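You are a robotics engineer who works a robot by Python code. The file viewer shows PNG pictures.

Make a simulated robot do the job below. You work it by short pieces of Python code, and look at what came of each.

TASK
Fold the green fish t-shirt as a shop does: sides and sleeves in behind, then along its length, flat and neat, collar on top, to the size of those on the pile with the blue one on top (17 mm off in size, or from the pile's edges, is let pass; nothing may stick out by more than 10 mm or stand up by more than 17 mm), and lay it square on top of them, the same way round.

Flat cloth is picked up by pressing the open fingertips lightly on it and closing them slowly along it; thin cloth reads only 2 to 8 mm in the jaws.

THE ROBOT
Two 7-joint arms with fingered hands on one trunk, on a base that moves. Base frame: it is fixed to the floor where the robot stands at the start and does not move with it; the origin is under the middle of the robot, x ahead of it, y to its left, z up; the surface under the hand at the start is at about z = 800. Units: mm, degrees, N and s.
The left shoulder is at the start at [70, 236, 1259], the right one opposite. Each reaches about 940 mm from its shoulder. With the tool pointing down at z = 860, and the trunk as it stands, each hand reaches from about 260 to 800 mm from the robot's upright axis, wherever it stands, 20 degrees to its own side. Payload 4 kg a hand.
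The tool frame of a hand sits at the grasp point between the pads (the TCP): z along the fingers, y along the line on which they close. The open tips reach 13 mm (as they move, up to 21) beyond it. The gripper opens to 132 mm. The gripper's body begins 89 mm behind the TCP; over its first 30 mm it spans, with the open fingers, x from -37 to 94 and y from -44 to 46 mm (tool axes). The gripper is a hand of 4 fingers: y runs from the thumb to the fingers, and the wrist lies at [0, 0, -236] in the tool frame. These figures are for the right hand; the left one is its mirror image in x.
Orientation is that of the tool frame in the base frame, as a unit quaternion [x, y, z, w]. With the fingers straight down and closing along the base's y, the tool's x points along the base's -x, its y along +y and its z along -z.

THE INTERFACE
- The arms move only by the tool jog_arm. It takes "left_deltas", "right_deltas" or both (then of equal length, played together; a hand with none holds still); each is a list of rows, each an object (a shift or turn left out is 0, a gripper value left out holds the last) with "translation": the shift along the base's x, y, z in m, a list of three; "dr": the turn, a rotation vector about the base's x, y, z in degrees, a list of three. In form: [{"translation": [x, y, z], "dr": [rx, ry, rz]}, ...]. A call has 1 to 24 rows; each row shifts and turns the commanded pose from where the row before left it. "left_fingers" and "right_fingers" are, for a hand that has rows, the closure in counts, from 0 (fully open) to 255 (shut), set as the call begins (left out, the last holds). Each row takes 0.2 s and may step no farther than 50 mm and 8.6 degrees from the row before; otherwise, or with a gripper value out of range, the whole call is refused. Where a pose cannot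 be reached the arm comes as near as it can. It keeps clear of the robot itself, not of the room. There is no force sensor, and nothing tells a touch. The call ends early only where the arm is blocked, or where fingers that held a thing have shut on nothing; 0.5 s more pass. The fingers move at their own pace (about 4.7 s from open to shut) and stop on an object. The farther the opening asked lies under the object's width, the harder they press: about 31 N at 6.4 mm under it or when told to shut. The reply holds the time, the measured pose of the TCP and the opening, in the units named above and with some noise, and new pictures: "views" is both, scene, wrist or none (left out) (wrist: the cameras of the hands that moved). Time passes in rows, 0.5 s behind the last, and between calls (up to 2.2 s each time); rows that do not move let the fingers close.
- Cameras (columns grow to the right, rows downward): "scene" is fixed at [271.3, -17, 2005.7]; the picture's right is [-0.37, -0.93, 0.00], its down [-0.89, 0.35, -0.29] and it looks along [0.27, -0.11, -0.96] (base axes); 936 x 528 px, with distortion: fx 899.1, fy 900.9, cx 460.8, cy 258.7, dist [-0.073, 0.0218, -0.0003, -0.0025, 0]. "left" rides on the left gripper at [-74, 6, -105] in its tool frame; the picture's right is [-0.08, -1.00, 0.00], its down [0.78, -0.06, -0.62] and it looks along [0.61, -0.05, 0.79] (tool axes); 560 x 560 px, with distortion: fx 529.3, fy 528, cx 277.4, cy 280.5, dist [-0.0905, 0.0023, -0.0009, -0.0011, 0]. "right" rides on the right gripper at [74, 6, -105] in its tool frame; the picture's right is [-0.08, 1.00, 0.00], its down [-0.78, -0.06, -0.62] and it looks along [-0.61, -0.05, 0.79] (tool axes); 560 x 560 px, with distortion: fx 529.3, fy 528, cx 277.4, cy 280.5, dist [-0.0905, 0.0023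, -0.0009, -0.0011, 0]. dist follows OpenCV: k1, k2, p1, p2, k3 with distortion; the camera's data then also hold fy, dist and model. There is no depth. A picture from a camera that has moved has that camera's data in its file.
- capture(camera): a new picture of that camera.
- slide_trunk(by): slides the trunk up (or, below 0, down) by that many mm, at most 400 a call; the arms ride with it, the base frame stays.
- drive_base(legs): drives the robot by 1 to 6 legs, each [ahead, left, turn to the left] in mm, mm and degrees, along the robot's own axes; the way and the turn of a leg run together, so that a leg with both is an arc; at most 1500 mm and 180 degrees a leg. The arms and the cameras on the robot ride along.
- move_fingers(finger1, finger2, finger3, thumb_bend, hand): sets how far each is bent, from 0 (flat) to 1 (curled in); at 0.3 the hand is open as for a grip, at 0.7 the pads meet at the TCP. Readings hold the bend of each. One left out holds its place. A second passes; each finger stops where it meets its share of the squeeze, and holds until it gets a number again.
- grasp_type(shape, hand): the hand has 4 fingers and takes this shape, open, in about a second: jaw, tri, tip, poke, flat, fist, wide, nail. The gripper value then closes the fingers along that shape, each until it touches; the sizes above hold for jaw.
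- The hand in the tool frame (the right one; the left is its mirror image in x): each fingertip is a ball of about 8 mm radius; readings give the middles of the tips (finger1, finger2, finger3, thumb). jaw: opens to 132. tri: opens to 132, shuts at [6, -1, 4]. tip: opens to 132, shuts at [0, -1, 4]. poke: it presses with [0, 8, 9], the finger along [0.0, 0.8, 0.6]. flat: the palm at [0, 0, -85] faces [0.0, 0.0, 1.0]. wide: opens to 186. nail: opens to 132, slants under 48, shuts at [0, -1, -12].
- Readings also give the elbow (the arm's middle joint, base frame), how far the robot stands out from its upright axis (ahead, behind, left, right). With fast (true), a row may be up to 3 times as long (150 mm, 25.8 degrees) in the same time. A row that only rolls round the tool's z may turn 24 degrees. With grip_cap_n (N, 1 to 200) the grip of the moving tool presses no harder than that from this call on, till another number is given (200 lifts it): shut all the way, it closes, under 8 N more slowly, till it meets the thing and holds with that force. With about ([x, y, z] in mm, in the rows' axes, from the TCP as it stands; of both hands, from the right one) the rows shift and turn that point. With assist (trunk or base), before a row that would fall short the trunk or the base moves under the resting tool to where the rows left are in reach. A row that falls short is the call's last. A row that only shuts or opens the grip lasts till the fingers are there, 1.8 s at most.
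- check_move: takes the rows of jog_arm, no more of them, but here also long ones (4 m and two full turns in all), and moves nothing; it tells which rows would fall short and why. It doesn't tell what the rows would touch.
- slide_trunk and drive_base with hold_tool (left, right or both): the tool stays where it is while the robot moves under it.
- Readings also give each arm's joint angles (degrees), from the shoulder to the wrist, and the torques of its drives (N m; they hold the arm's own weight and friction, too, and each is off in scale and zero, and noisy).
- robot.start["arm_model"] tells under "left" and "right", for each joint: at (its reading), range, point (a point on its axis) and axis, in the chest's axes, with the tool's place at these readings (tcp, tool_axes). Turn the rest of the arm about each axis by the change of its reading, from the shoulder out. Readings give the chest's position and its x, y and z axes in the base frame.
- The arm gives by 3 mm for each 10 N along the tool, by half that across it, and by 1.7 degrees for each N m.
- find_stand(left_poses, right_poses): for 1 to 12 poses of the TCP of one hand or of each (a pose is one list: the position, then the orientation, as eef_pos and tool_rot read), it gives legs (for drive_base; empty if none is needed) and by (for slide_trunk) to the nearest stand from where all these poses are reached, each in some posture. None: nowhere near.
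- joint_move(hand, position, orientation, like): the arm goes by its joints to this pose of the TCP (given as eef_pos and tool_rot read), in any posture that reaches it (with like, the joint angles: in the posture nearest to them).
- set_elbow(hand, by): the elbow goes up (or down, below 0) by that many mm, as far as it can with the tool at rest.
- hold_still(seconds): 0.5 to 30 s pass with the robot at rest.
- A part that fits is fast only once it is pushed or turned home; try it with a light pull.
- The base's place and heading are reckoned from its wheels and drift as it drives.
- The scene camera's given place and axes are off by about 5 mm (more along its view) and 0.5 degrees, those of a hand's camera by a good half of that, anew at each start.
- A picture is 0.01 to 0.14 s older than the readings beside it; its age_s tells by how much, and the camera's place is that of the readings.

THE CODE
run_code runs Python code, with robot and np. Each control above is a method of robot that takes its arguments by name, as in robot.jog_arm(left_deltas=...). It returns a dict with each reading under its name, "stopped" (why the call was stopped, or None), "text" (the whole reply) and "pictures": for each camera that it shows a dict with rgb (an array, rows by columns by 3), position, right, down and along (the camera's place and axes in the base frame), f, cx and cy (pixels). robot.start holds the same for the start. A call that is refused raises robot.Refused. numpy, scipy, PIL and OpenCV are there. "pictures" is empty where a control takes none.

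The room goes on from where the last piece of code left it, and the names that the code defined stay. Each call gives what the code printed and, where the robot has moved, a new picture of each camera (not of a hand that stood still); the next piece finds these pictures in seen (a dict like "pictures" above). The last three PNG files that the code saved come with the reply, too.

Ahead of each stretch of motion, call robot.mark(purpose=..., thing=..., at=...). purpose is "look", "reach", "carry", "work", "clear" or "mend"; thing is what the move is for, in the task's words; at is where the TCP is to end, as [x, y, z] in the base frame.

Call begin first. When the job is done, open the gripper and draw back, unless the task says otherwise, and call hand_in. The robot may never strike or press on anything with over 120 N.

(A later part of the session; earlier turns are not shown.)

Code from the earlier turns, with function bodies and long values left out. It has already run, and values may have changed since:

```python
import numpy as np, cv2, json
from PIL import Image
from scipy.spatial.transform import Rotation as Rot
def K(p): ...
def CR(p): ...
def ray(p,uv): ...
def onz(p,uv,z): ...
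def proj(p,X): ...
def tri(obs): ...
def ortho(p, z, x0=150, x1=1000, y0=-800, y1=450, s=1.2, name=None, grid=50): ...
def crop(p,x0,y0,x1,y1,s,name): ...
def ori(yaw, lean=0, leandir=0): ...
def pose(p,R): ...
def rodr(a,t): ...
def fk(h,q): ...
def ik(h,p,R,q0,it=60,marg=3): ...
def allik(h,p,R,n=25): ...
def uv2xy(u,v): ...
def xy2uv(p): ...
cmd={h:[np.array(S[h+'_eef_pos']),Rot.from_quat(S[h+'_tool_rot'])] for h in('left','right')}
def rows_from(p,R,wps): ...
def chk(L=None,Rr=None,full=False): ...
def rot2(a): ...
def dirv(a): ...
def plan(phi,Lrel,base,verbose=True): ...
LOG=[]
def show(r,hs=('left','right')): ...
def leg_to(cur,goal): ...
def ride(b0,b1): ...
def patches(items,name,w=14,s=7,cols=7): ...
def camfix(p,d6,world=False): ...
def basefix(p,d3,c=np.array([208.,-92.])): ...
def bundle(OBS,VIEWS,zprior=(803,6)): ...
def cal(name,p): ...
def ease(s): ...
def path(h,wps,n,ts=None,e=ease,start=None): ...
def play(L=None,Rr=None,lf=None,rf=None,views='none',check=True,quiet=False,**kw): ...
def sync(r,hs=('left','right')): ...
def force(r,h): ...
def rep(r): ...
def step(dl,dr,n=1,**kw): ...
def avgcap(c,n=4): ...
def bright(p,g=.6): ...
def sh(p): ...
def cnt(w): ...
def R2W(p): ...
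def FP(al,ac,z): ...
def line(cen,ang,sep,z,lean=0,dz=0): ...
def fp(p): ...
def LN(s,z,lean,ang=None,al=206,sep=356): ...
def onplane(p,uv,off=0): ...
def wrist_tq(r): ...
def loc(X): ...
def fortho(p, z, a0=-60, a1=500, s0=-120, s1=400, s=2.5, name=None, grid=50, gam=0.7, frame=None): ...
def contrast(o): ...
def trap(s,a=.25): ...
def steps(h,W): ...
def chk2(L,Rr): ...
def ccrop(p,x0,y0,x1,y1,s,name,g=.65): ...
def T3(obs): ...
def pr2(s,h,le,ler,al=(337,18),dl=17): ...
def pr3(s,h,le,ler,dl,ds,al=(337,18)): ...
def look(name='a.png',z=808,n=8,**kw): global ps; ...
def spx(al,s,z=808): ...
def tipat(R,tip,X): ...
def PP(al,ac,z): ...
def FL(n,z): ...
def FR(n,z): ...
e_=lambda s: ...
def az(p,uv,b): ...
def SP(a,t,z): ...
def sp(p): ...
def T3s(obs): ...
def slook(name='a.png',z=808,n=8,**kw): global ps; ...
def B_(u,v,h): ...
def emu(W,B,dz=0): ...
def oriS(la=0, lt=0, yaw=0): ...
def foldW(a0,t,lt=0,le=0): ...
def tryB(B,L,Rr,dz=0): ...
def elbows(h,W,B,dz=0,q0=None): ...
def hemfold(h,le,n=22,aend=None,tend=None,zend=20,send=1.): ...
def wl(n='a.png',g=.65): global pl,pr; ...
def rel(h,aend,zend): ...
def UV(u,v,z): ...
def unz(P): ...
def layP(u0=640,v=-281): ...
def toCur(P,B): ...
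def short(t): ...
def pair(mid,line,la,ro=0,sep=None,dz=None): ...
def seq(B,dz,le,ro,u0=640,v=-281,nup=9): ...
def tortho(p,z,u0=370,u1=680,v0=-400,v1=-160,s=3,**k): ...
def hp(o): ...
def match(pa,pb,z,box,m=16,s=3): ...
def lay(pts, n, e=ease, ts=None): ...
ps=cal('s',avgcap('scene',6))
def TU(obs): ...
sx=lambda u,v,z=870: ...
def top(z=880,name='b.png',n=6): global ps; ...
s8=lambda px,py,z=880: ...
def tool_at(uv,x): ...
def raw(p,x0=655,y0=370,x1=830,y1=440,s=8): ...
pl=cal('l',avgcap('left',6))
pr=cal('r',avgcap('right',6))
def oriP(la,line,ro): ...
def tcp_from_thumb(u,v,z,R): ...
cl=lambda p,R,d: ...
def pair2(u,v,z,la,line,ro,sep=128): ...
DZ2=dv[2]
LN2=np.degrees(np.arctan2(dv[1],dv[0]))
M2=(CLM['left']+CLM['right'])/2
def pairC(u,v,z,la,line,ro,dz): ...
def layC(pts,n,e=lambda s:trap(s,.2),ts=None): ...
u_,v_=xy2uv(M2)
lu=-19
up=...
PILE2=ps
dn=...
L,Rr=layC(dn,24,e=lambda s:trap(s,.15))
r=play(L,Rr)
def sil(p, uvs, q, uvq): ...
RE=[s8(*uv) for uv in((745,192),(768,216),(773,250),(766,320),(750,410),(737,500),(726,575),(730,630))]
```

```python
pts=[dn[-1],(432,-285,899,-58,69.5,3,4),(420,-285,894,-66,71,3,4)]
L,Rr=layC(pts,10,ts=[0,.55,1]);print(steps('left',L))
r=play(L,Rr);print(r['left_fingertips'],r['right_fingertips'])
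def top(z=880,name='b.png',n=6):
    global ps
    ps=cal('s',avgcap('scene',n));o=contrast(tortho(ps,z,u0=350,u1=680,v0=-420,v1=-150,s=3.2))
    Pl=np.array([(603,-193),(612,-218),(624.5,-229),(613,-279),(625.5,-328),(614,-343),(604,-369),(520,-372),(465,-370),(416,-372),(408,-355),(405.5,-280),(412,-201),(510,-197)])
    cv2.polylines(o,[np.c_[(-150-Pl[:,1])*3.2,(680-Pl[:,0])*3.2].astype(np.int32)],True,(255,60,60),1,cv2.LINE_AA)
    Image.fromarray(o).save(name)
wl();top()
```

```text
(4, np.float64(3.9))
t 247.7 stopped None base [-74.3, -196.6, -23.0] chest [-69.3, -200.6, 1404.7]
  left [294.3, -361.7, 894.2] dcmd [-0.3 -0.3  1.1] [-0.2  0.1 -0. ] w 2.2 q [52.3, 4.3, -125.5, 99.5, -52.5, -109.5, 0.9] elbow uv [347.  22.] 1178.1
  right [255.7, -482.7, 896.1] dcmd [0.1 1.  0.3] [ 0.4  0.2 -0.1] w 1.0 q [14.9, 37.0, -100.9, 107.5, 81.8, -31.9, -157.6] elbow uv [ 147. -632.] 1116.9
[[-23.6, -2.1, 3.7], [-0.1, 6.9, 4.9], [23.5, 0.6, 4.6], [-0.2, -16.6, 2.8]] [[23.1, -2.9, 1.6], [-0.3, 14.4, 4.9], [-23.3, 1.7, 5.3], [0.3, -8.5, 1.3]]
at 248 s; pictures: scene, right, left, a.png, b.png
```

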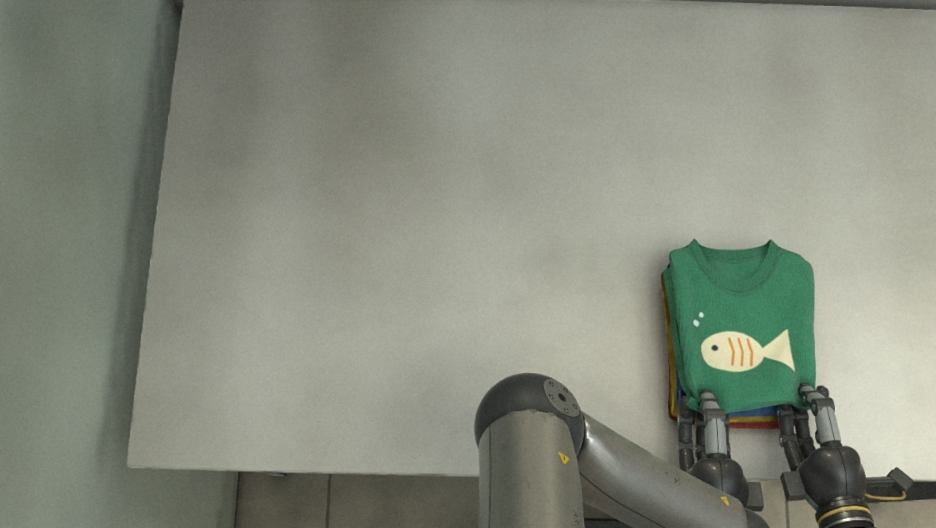

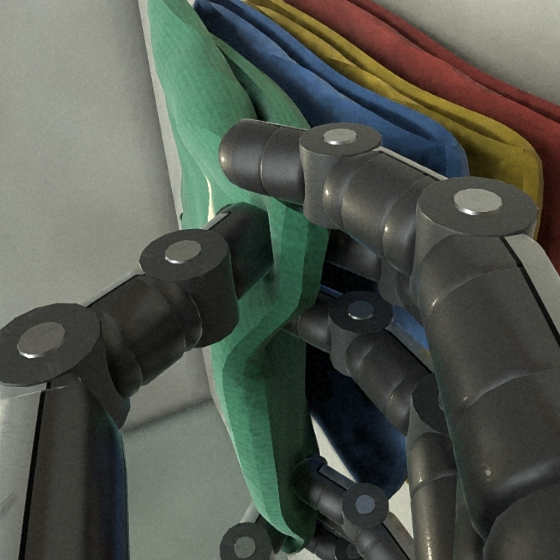

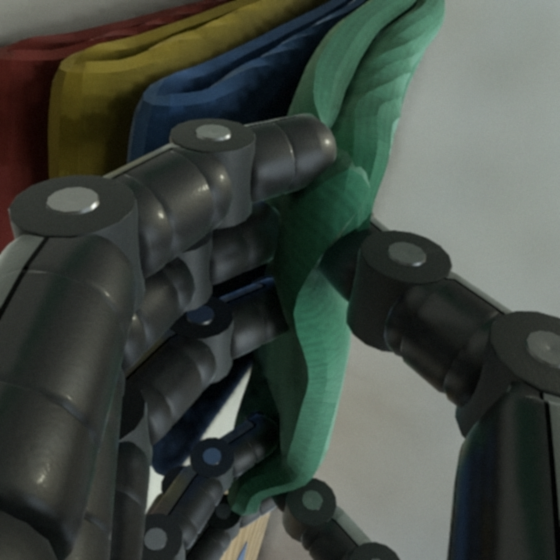

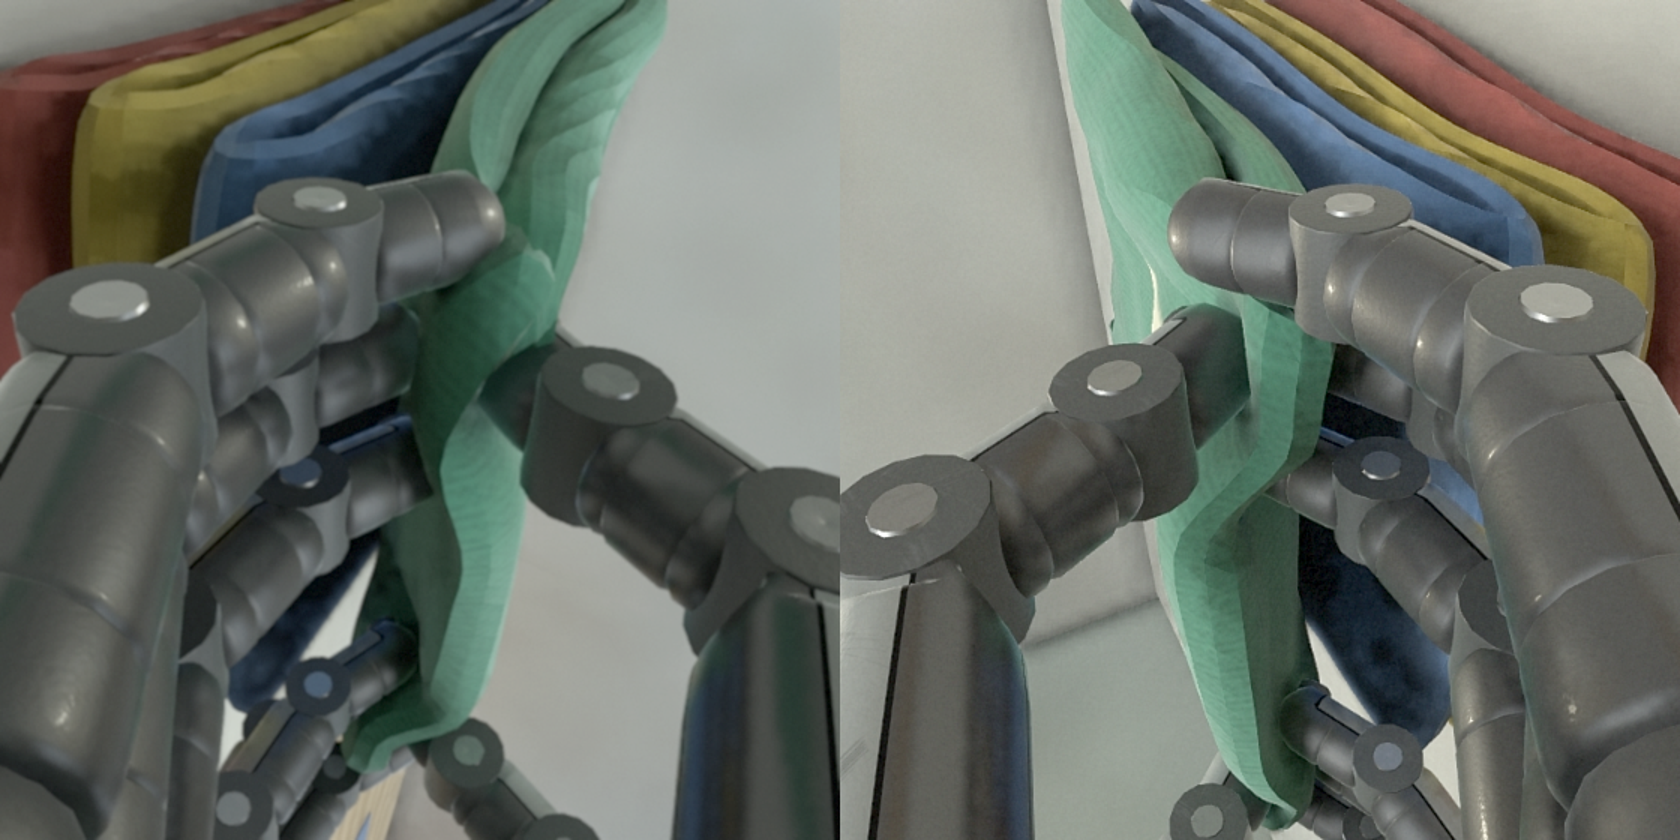

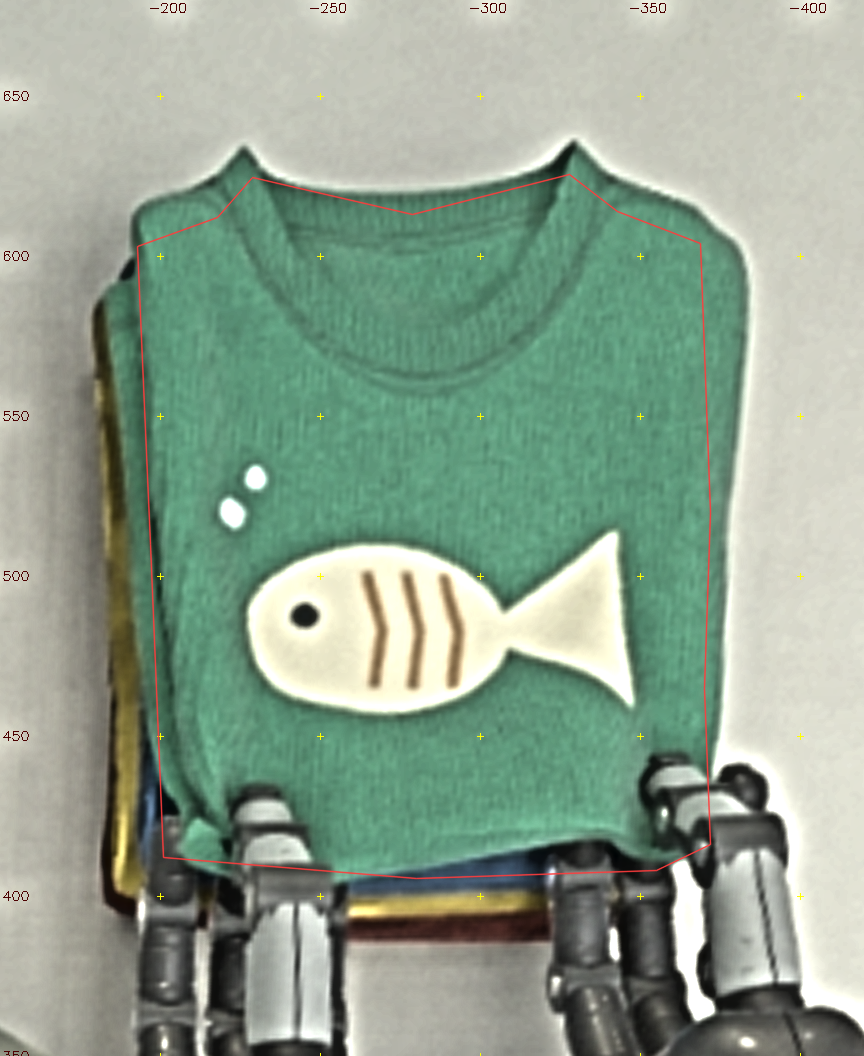

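```python
pts=[(420,-285,894,-66,71,3,4),(413,-284.5,893,-65,70.5,3,4)]
L,Rr=layC(pts,4)
r=play(L,Rr)
top()
```

```text
t 249.1 stopped None base [-74.3, -196.6, -23.0] chest [-69.3, -200.5, 1405.0]
  left [288.5, -358.7, 892.2] dcmd [-0.3 -0.3 -0. ] [-0.1 -0.1  0.1] w 2.2 q [51.9, 4.6, -125.5, 100.1, -52.5, -109.5, 0.5] elbow uv [345.  25.] 1176.0
  right [248.3, -479.9, 894.7] dcmd [-0.6  0.4 -0.2] [ 0.2 -0.2  0.1] w 1.0 q [8.6, 37.3, -93.6, 108.5, 78.1, -29.2, -159.8] elbow uv [ 118. -633.] 1112.9
at 252 s; pictures: scene, right, left, b.png
```

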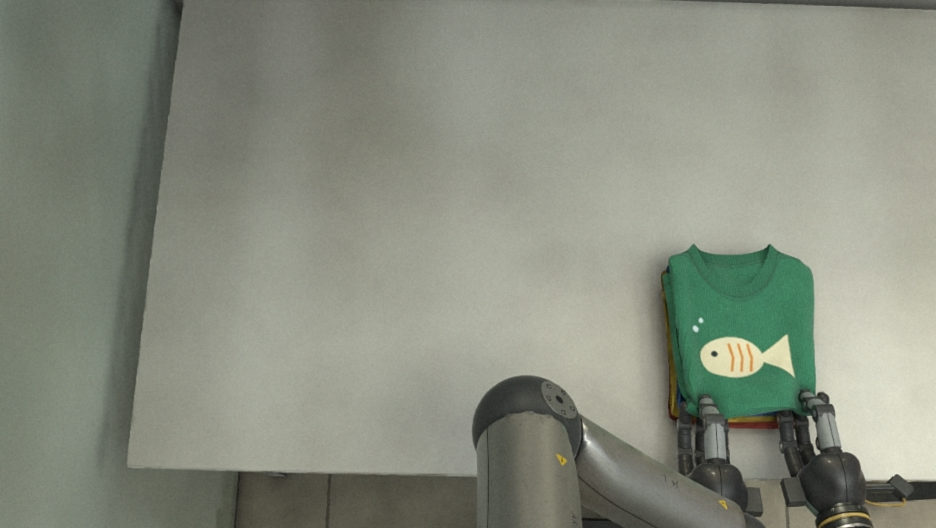

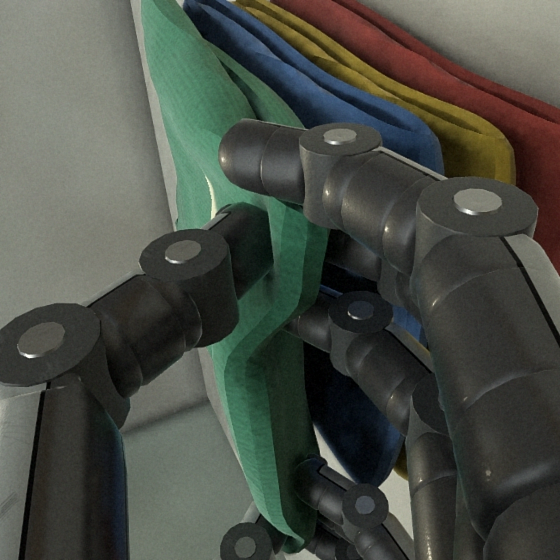

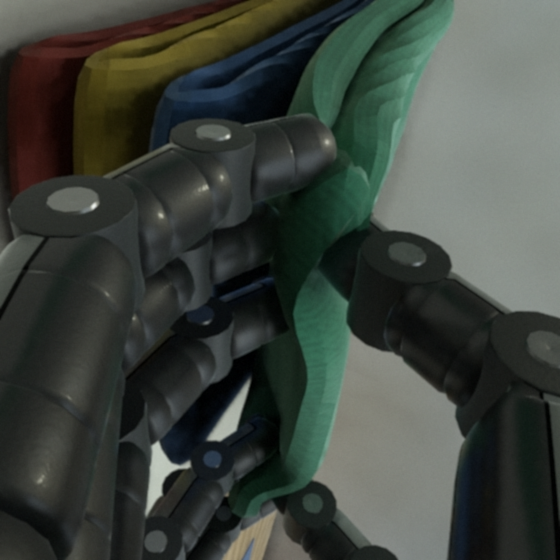

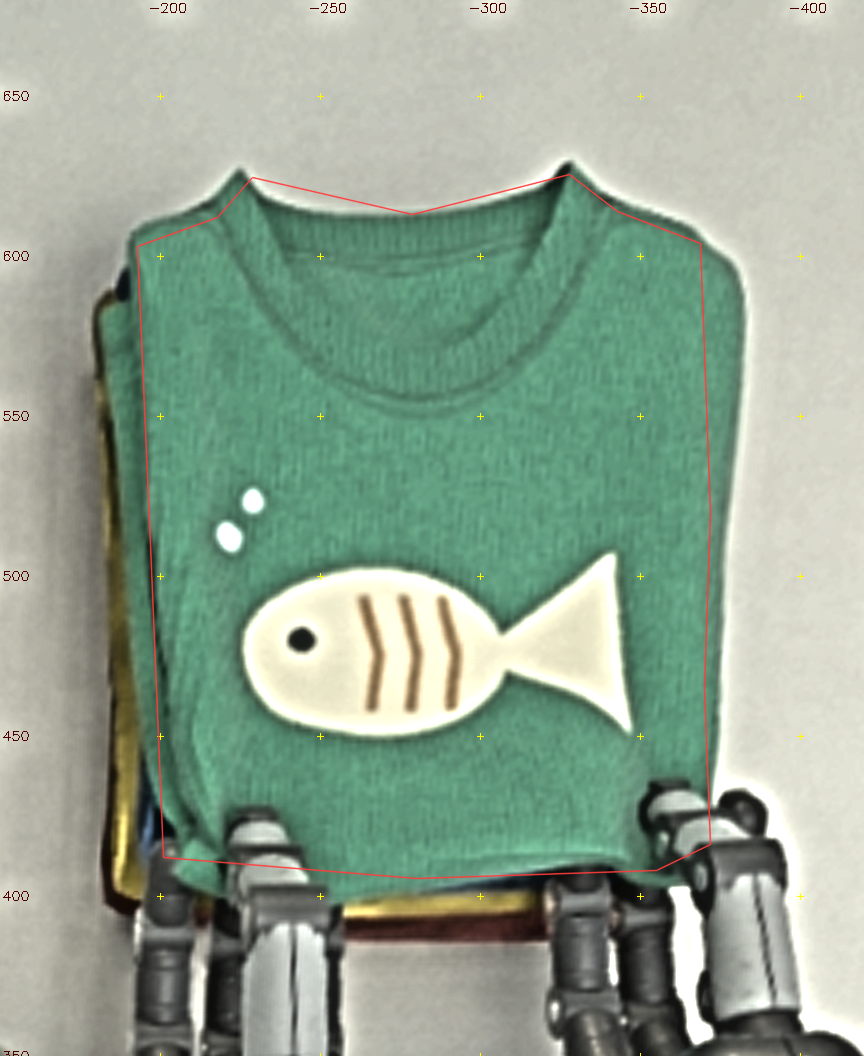

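```python
pts=[(413,-284.5,893,-65,70.5,3,4),(412,-284.5,896,-62,70.5,3,4),(403,-284.5,898,-56,70,3,4),(385,-284.5,899,-50,69,3,4),(368,-284.5,906,-46,68,3,4)]
L,Rr=layC(pts,10,ts=[0,.3,.55,.8,1],e=lambda s:s)
print(short(chk2(L,Rr)))
robot.mark(purpose='clear',thing='green fish t-shirt',at=L[-1][0].round().tolist())
r=play(L,Rr,cnt(28),cnt(28))
wl();top()
```

```text
every row is in reach
t 258.8 stopped None base [-74.3, -196.6, -23.0] chest [-69.4, -200.3, 1404.6]
  left [249.7, -342.4, 907.5] dcmd [ 0.3 -0.7  0.3] [-0.  -0.5  0.1] w 29.0 q [45.3, 16.9, -107.1, 115.7, -54.4, -99.2, -18.1] elbow uv [318.  95.] 1158.1
  right [206.5, -463.2, 907.4] dcmd [ 0.5 -0.6 -1.1] [ 0.4 -0.   0.2] w 27.7 q [8.8, 39.0, -92.4, 124.4, 83.5, -51.1, -172.3] elbow uv [ 119. -641.] 1117.8
at 259 s; pictures: scene, right, left, a.png, b.png
```

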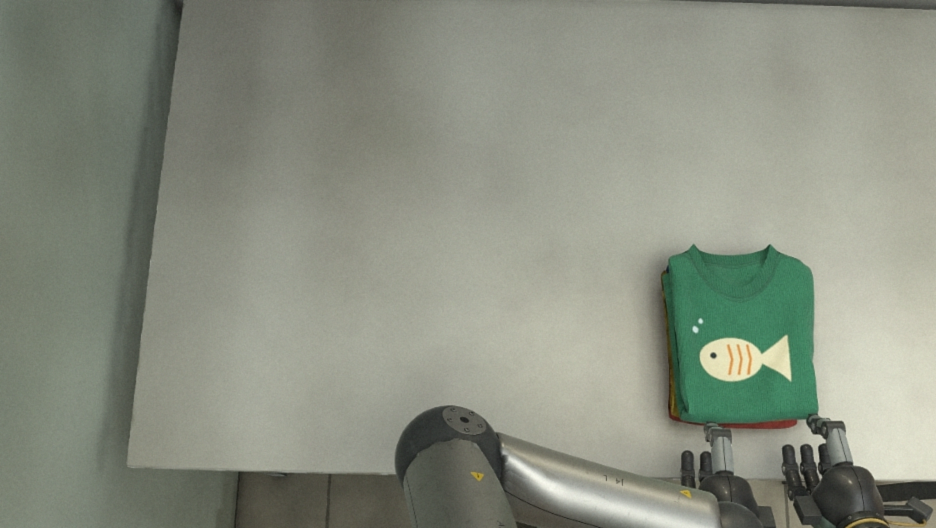

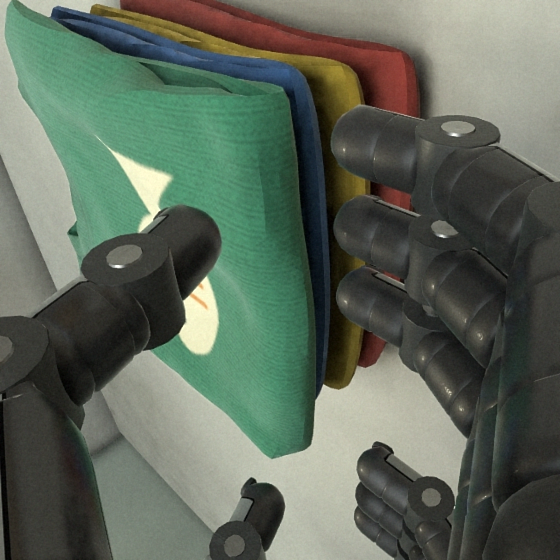

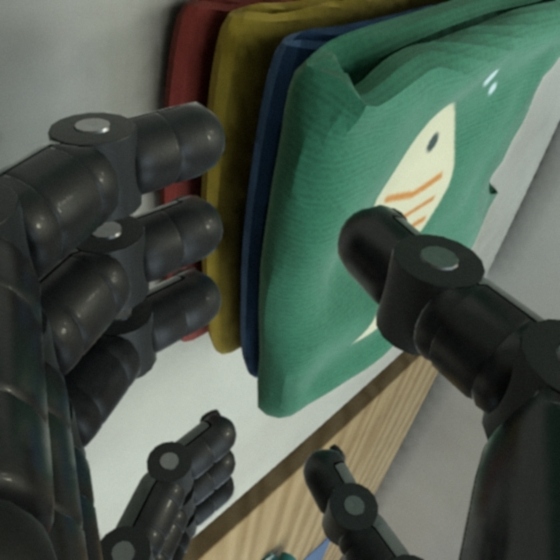

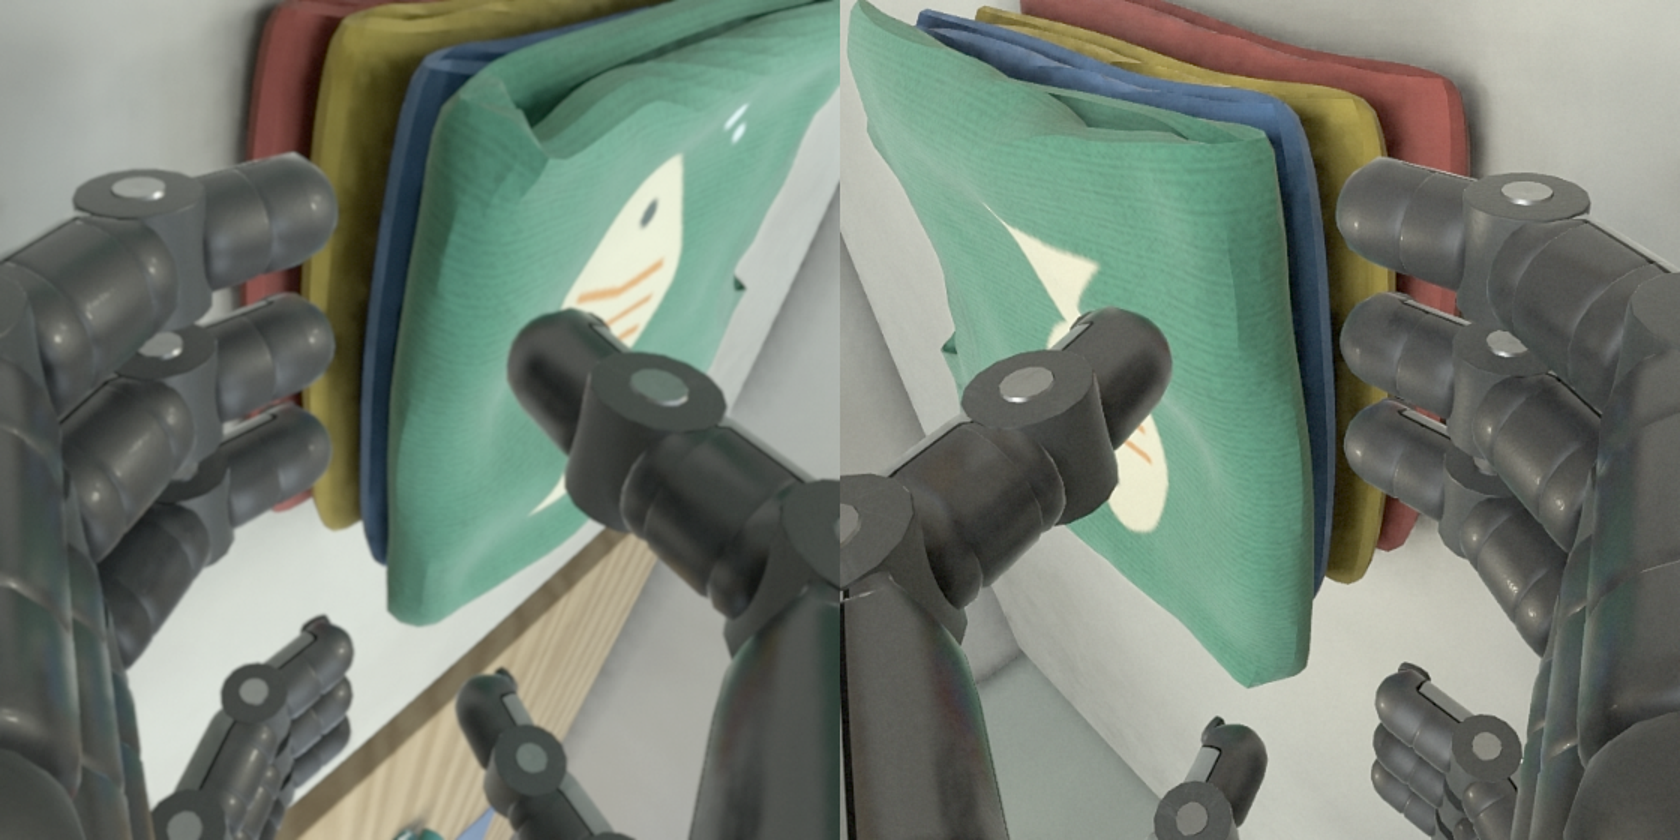

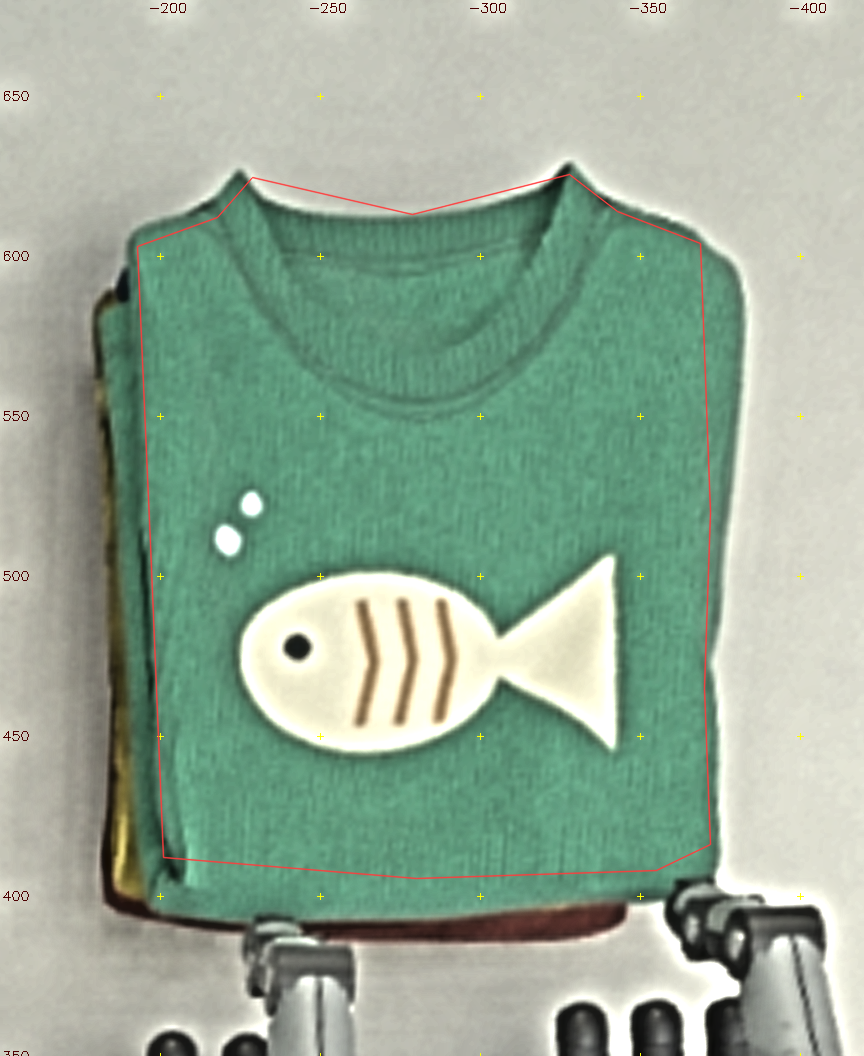

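```python
TH=12
RL,RR=oriP(-TH,69.5,2),oriP(-TH,69.5,-2)
pL=tcp_from_thumb(433,-220,882.5+4,RL);pR=tcp_from_thumb(433.5,-349,882.5,RR)
L=path('left',[(pL+[0,0,30],RL)],9);Rr=path('right',[(pR+[0,0,30],RR)],9)
print(steps('left',L),short(chk2(L,Rr)))
robot.mark(purpose='mend',thing='green fish t-shirt',at=pL.round().tolist())
PS2=ps
r=play(L,Rr,cnt(42),cnt(42))
wl();pl=cal('l',avgcap('left',5));pr=cal('r',avgcap('right',5))
a=tortho(pl,875,u0=370,u1=540,v0=-400,v1=-170,s=3.5);b=tortho(pr,875,u0=370,u1=540,v0=-400,v1=-170,s=3.5)
Image.fromarray(np.hstack([contrast(a),contrast(b)])).save('b.png')
```

```text
(7, np.float64(5.7)) every row is in reach
t 261.1 stopped None base [-74.4, -196.6, -23.0] chest [-70.0, -199.9, 1405.0]
  left [286.3, -357.3, 913.9] dcmd [ 0.3 -0.3  0.1] [-0.1 -0.2  0.1] w 41.9 q [-4.1, -6.5, -24.5, 110.3, -56.3, -102.2, -100.7] elbow uv [ 85. -28.] 1061.1
  right [236.8, -476.5, 909.8] dcmd [-0.2  0.2  0. ] [ 0.1  0.2 -0. ] w 41.3 q [-10.5, 13.9, -28.4, 123.0, 19.8, -96.5, -169.8] elbow uv [  42. -515.] 1065.0
at 261 s; pictures: scene, right, left, a.png, b.png
```

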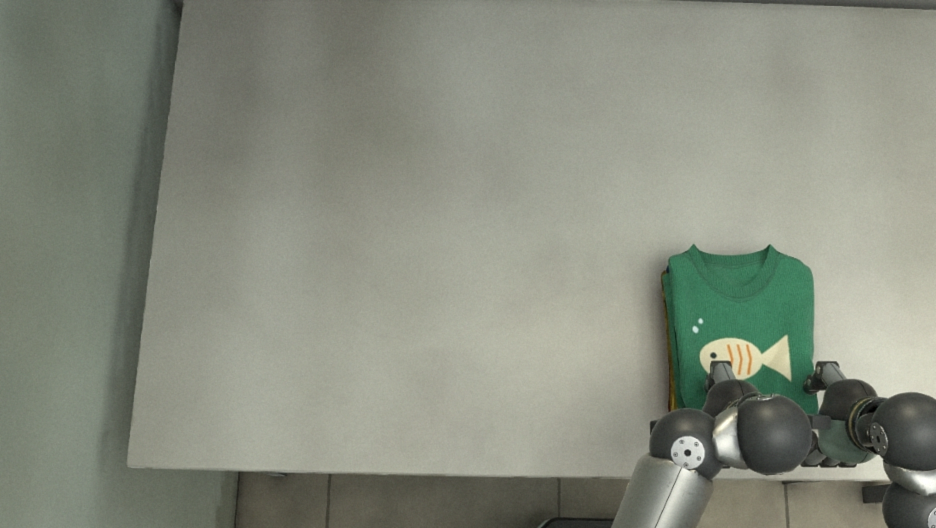

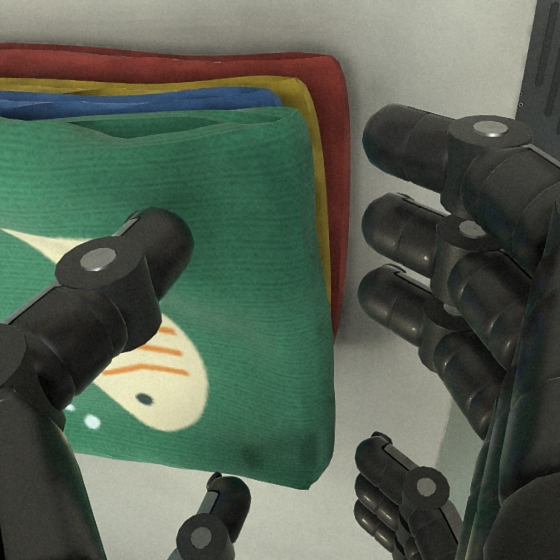

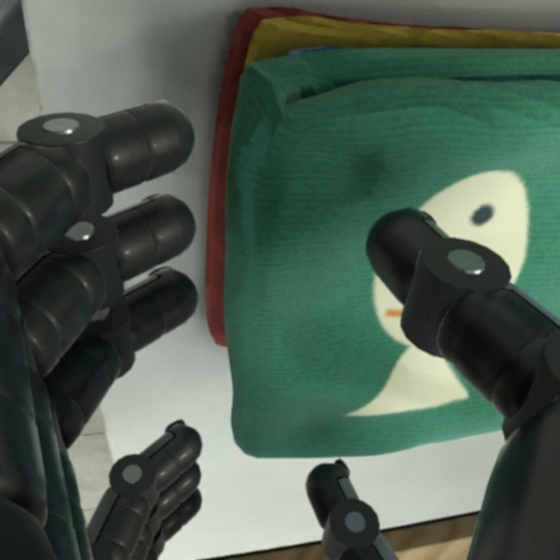

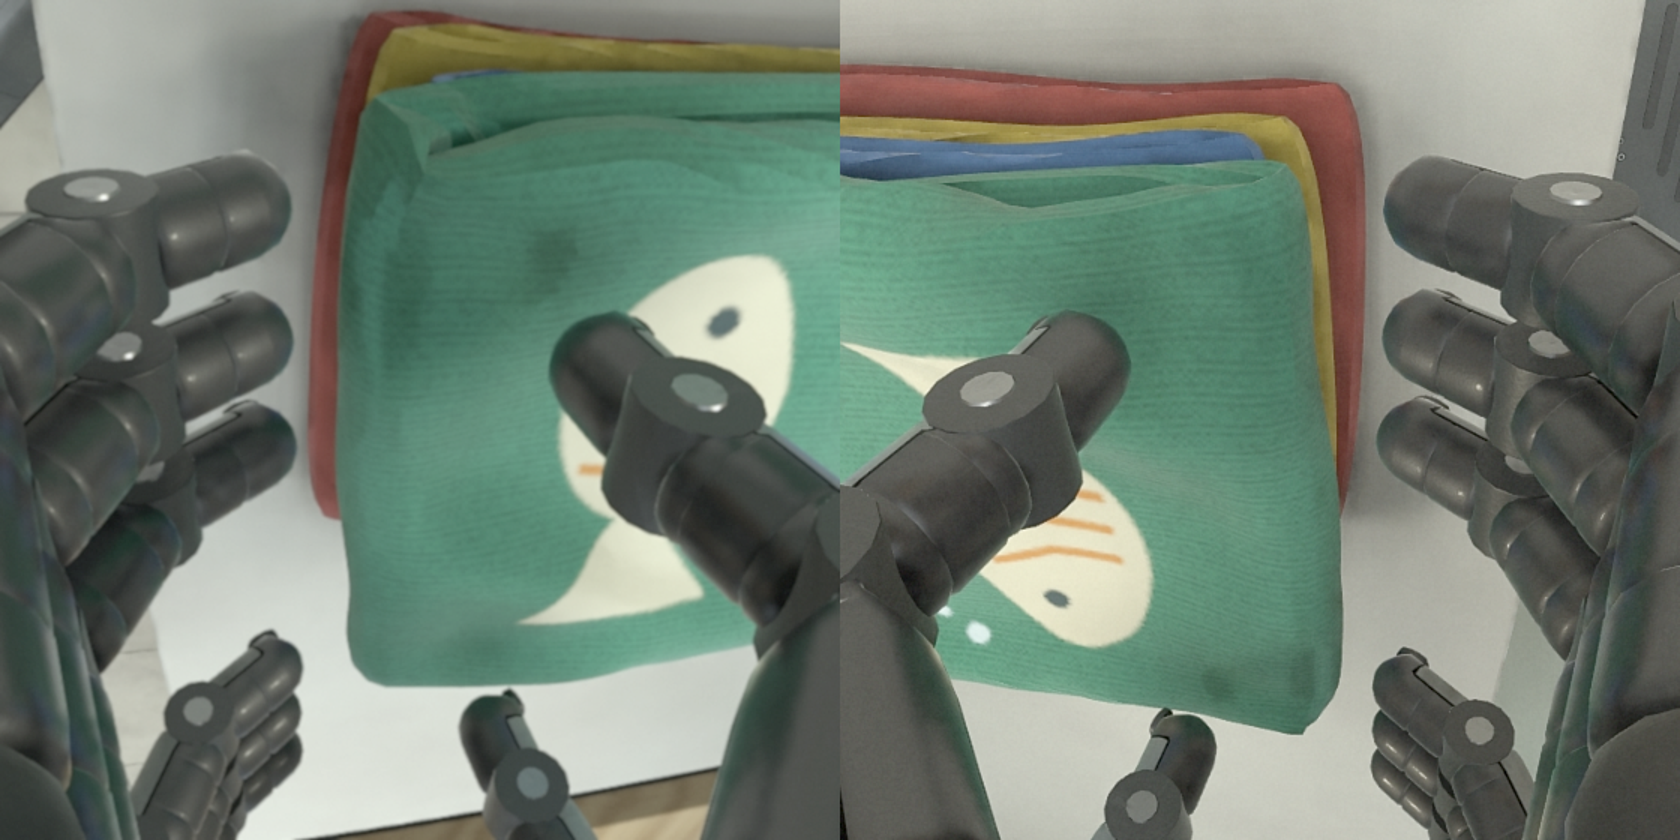

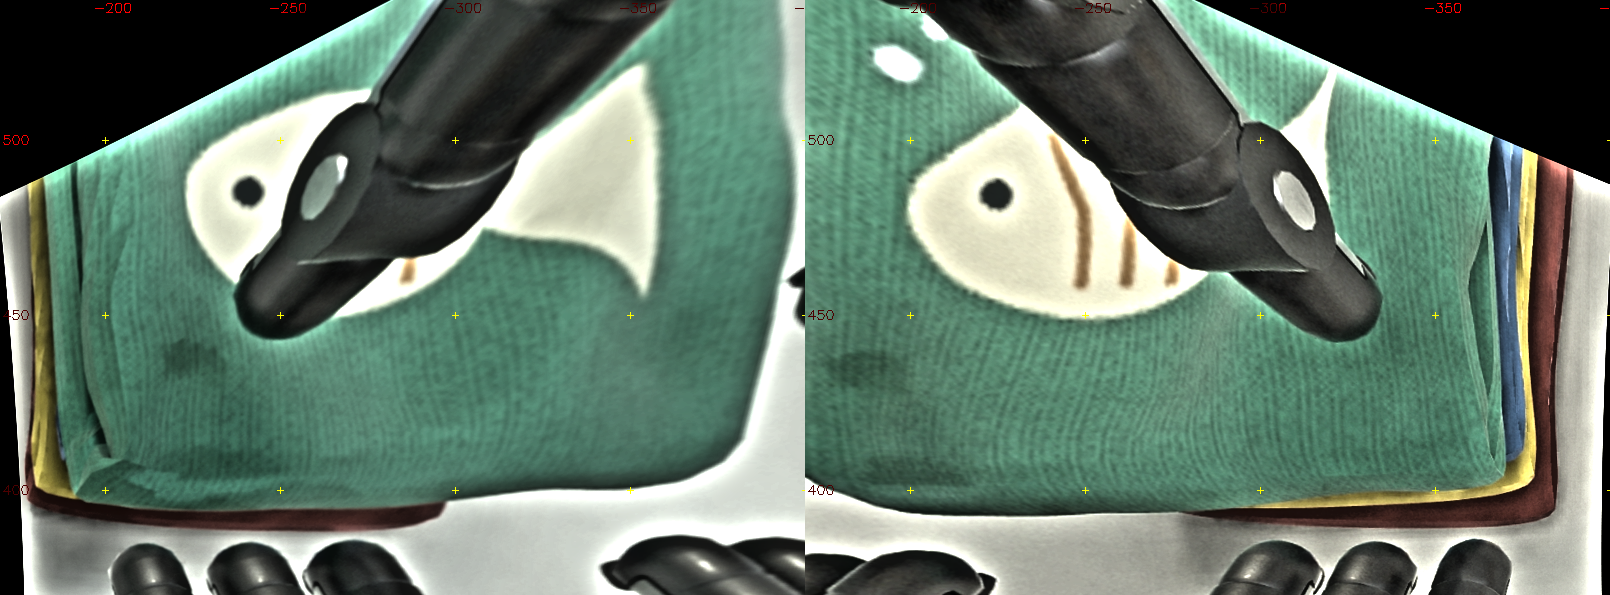

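```python
r=LOG[-1];ps=cal('s',avgcap('scene',6))
eye_s=s8(298,647)
print('eye L-R',TU([(pl,(482,214)),(pr,(145,399))]),'L-S',TU([(pl,(482,214)),(ps,eye_s)]),'R-S',TU([(pr,(145,399)),(ps,eye_s)]))
print('L apex',[xy2uv(onz(pl,uv,873)).round(1).tolist() for uv in((240,80),(230,140),(225,200),(225,260),(228,340),(232,410))])
print('R apex',[xy2uv(onz(pr,uv,873)).round(1).tolist() for uv in((306,120),(313,180),(322,250),(330,330),(334,400),(333,460))])
print('red apex L',[xy2uv(onz(pl,uv,812)).round(1).tolist() for uv in((228,45),(212,120),(206,300))],'R',[xy2uv(onz(pr,uv,812)).round(1).tolist() for uv in((341,65),(349,150),(344,290))])
for h,p in(('left',pr),('right',pl)):
    R=Rot.from_quat(r[h+'_tool_rot']);P=R.apply(r[h+'_fingertips'])+r[h+'_eef_pos'];print(h,proj(p,P).round(1).tolist(),[(xy2uv(q).round(1).tolist(),round(q[2],1)) for q in P])
print('left nose top',TU([(pl,(285,106)),(pr,(306,488))]))
Image.fromarray(np.hstack([np.array(Image.fromarray(bright(pl)['rgb'][410:560,150:400]).resize((1000,600),Image.BICUBIC)),np.array(Image.fromarray(bright(pr)['rgb'][410:560,170:420]).resize((1000,600),Image.BICUBIC))])).save('a.png')
```

```text
eye L-R ([478.4, -235.3], np.float64(882.5), [0.2, 0.2]) L-S ([479.5, -240.3], np.float64(879.9), [3.3, 3.3]) R-S ([475.9, -241.0], np.float64(886.3), [0.7, 0.7])
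L apex [[396.9, -196.3], [395.0, -213.5], [394.2, -233.4], [395.0, -256.8], [397.4, -296.2], [400.8, -342.2]]
R apex [[401.9, -365.6], [400.4, -346.5], [397.9, -320.3], [395.1, -282.9], [393.2, -240.4], [393.2, -192.2]]
red apex L [[402.4, -205.6], [397.3, -234.8], [396.0, -331.7]] R [[398.7, -361.7], [395.1, -326.9], [395.9, -250.3]]
left [[367.6, 515.8], [369.5, 491.4], [371.1, 464.0], [226.6, 505.5]] [([374.1, -197.8], np.float64(901.8)), ([374.6, -221.7], np.float64(902.9)), ([375.2, -243.9], np.float64(903.6)), ([431.5, -219.3], np.float64(917.6))]
right [[177.3, 505.4], [174.6, 480.8], [175.6, 449.6], [321.7, 488.5]] [([373.9, -372.8], np.float64(898.7)), ([373.6, -349.6], np.float64(899.3)), ([374.8, -327.6], np.float64(898.3)), ([432.4, -348.7], np.float64(912.4))]
left nose top ([404.0, -195.5], np.float64(891.9), [0.6, 0.6])
at 261 s; pictures: a.png
```

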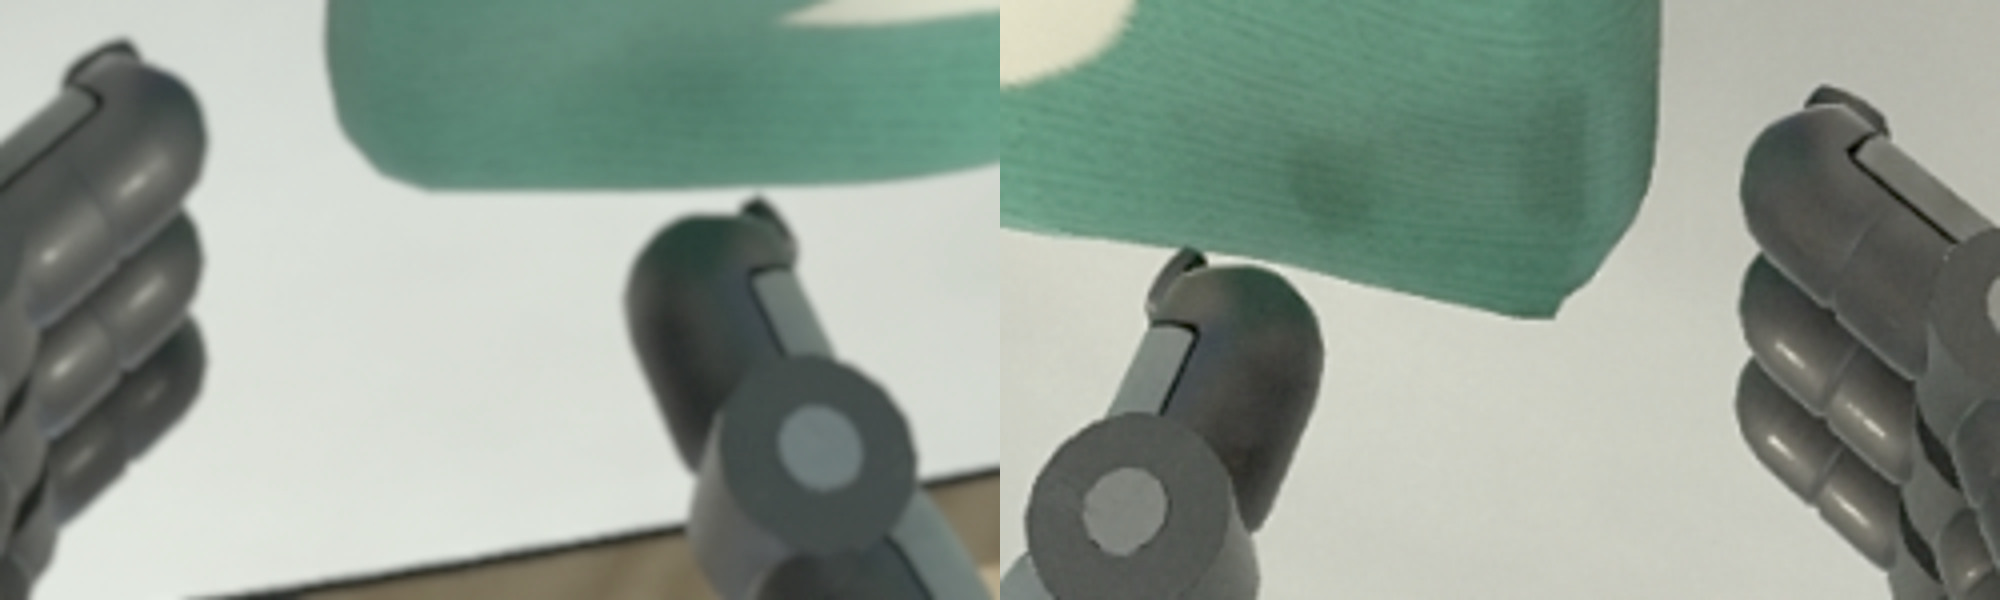

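```python
pL=tcp_from_thumb(434.5,-217,882.5+2,RL);pR=tcp_from_thumb(434,-347.5,882.5,RR)
L=path('left',[(pL+[0,0,18],RL),(pL,RL)],6,ts=[0,.45,1]);Rr=path('right',[(pR+[0,0,18],RR),(pR,RR)],6,ts=[0,.45,1])
r=play(L,Rr);rep(r)
wl()
```

```text
t 262.8 stopped None base [-74.3, -196.6, -23.0] chest [-69.8, -199.5, 1404.2]
  left [289.4, -354.9, 881.8] dcmd [ 0.9 -0.1  0. ] [-0.1 -0.2  0.1] w 41.9 q [-1.1, -0.7, -28.5, 106.0, -56.2, -95.9, -94.7] elbow uv [102.   4.] 1057.0
  right [237.8, -474.8, 880.3] dcmd [-0.2  0.7  0.5] [ 0.1  0.  -0. ] w 41.6 q [-13.6, 10.2, -23.3, 119.3, 7.5, -91.3, -163.8] elbow uv [  24. -495.] 1062.8
 l cmd 881.8 dz 0.0 tipz 4.7 w 41.9 tq [ 7.61 -5.25  0.41  8.38  0.16] | r cmd 879.8 dz 0.5 tipz 4.9 w 41.6 tq [1.28 0.82 1.24 6.01 0.24] |
at 263 s; pictures: scene, right, left, a.png
```

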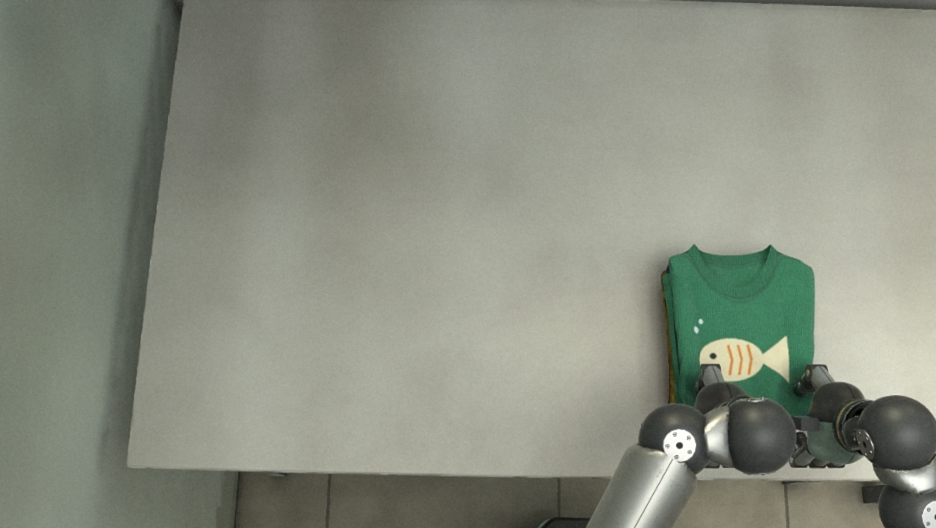

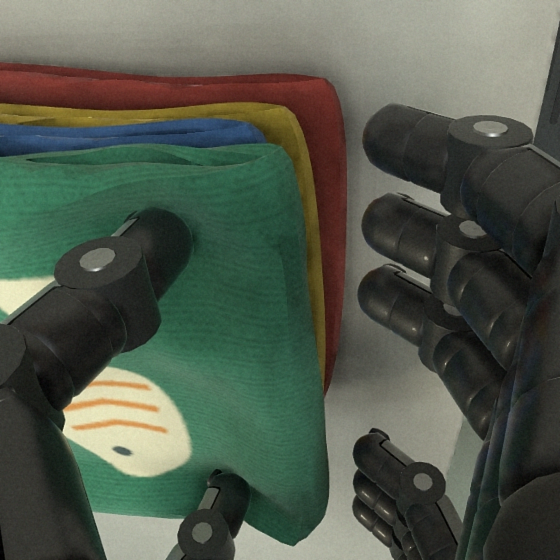

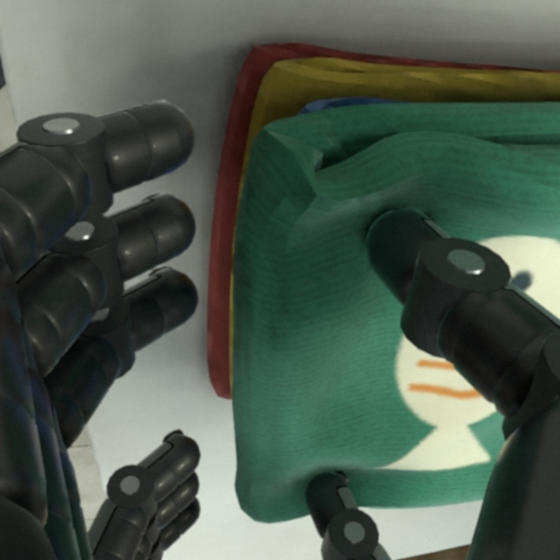

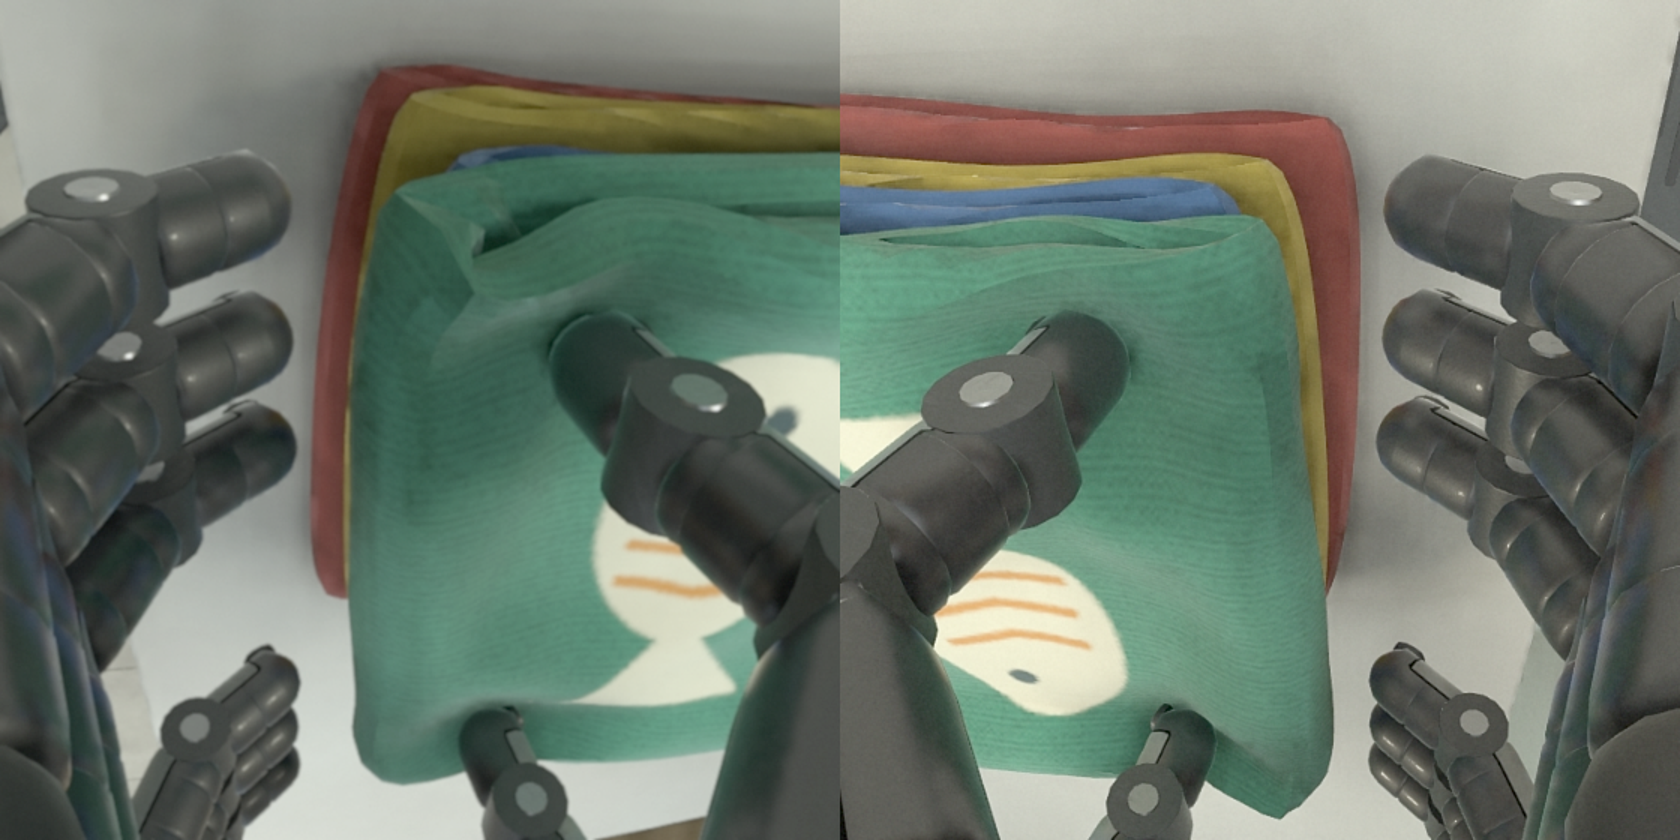

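```python
ds=[2.8,5.6,8.4,11.2,14,16.5,18,18];zz=[-1.5,-2,-2,-1.5,-1,-.5,0,0]
L=[cl(cmd['left'][0]+[0,0,z*.75],RL,d) for d,z in zip(ds,zz)];Rr=[cl(cmd['right'][0]+[0,0,z],RR,d) for d,z in zip(ds,zz)]
r=play(L,Rr,255,255,grip_cap_n=12);rep(r)
print(r['left_fingertips'],r['right_fingertips'])
wl();top()
```

```text
t 264.9 stopped None base [-74.4, -196.6, -23.0] chest [-70.3, -199.3, 1404.4]
  left [305.1, -361.1, 886.7] dcmd [0.2 0.2 1.2] [-0.1 -0.2  0.1] w 0.0 q [0.3, -2.5, -26.3, 104.3, -56.4, -96.3, -96.9] elbow uv [111.  -5.] 1058.0
  right [254.0, -480.8, 884.6] dcmd [-0.4  1.1  1.1] [ 0.2  0.1 -0. ] w 0.0 q [-12.1, 5.7, -17.3, 117.4, -6.9, -92.5, -156.5] elbow uv [  34. -472.] 1059.9
 l cmd 885.5 dz 1.2 tipz 5.8 w 0.0 tq [ 7.9  -4.96  0.65  7.72  0.22] | r cmd 883.5 dz 1.1 tipz 6.0 w 0.0 tq [3.56 0.09 0.94 5.25 0.48] |
[[-22.7, 5.4, 5.9], [0.0, 7.9, 6.6], [23.0, 5.9, 5.5], [0.3, -17.3, 5.4]] [[22.9, 4.8, 6.0], [0.1, 6.7, 7.1], [-23.2, 3.3, 5.8], [-0.2, -15.3, 5.3]]
at 266 s; pictures: scene, right, left, a.png, b.png
```

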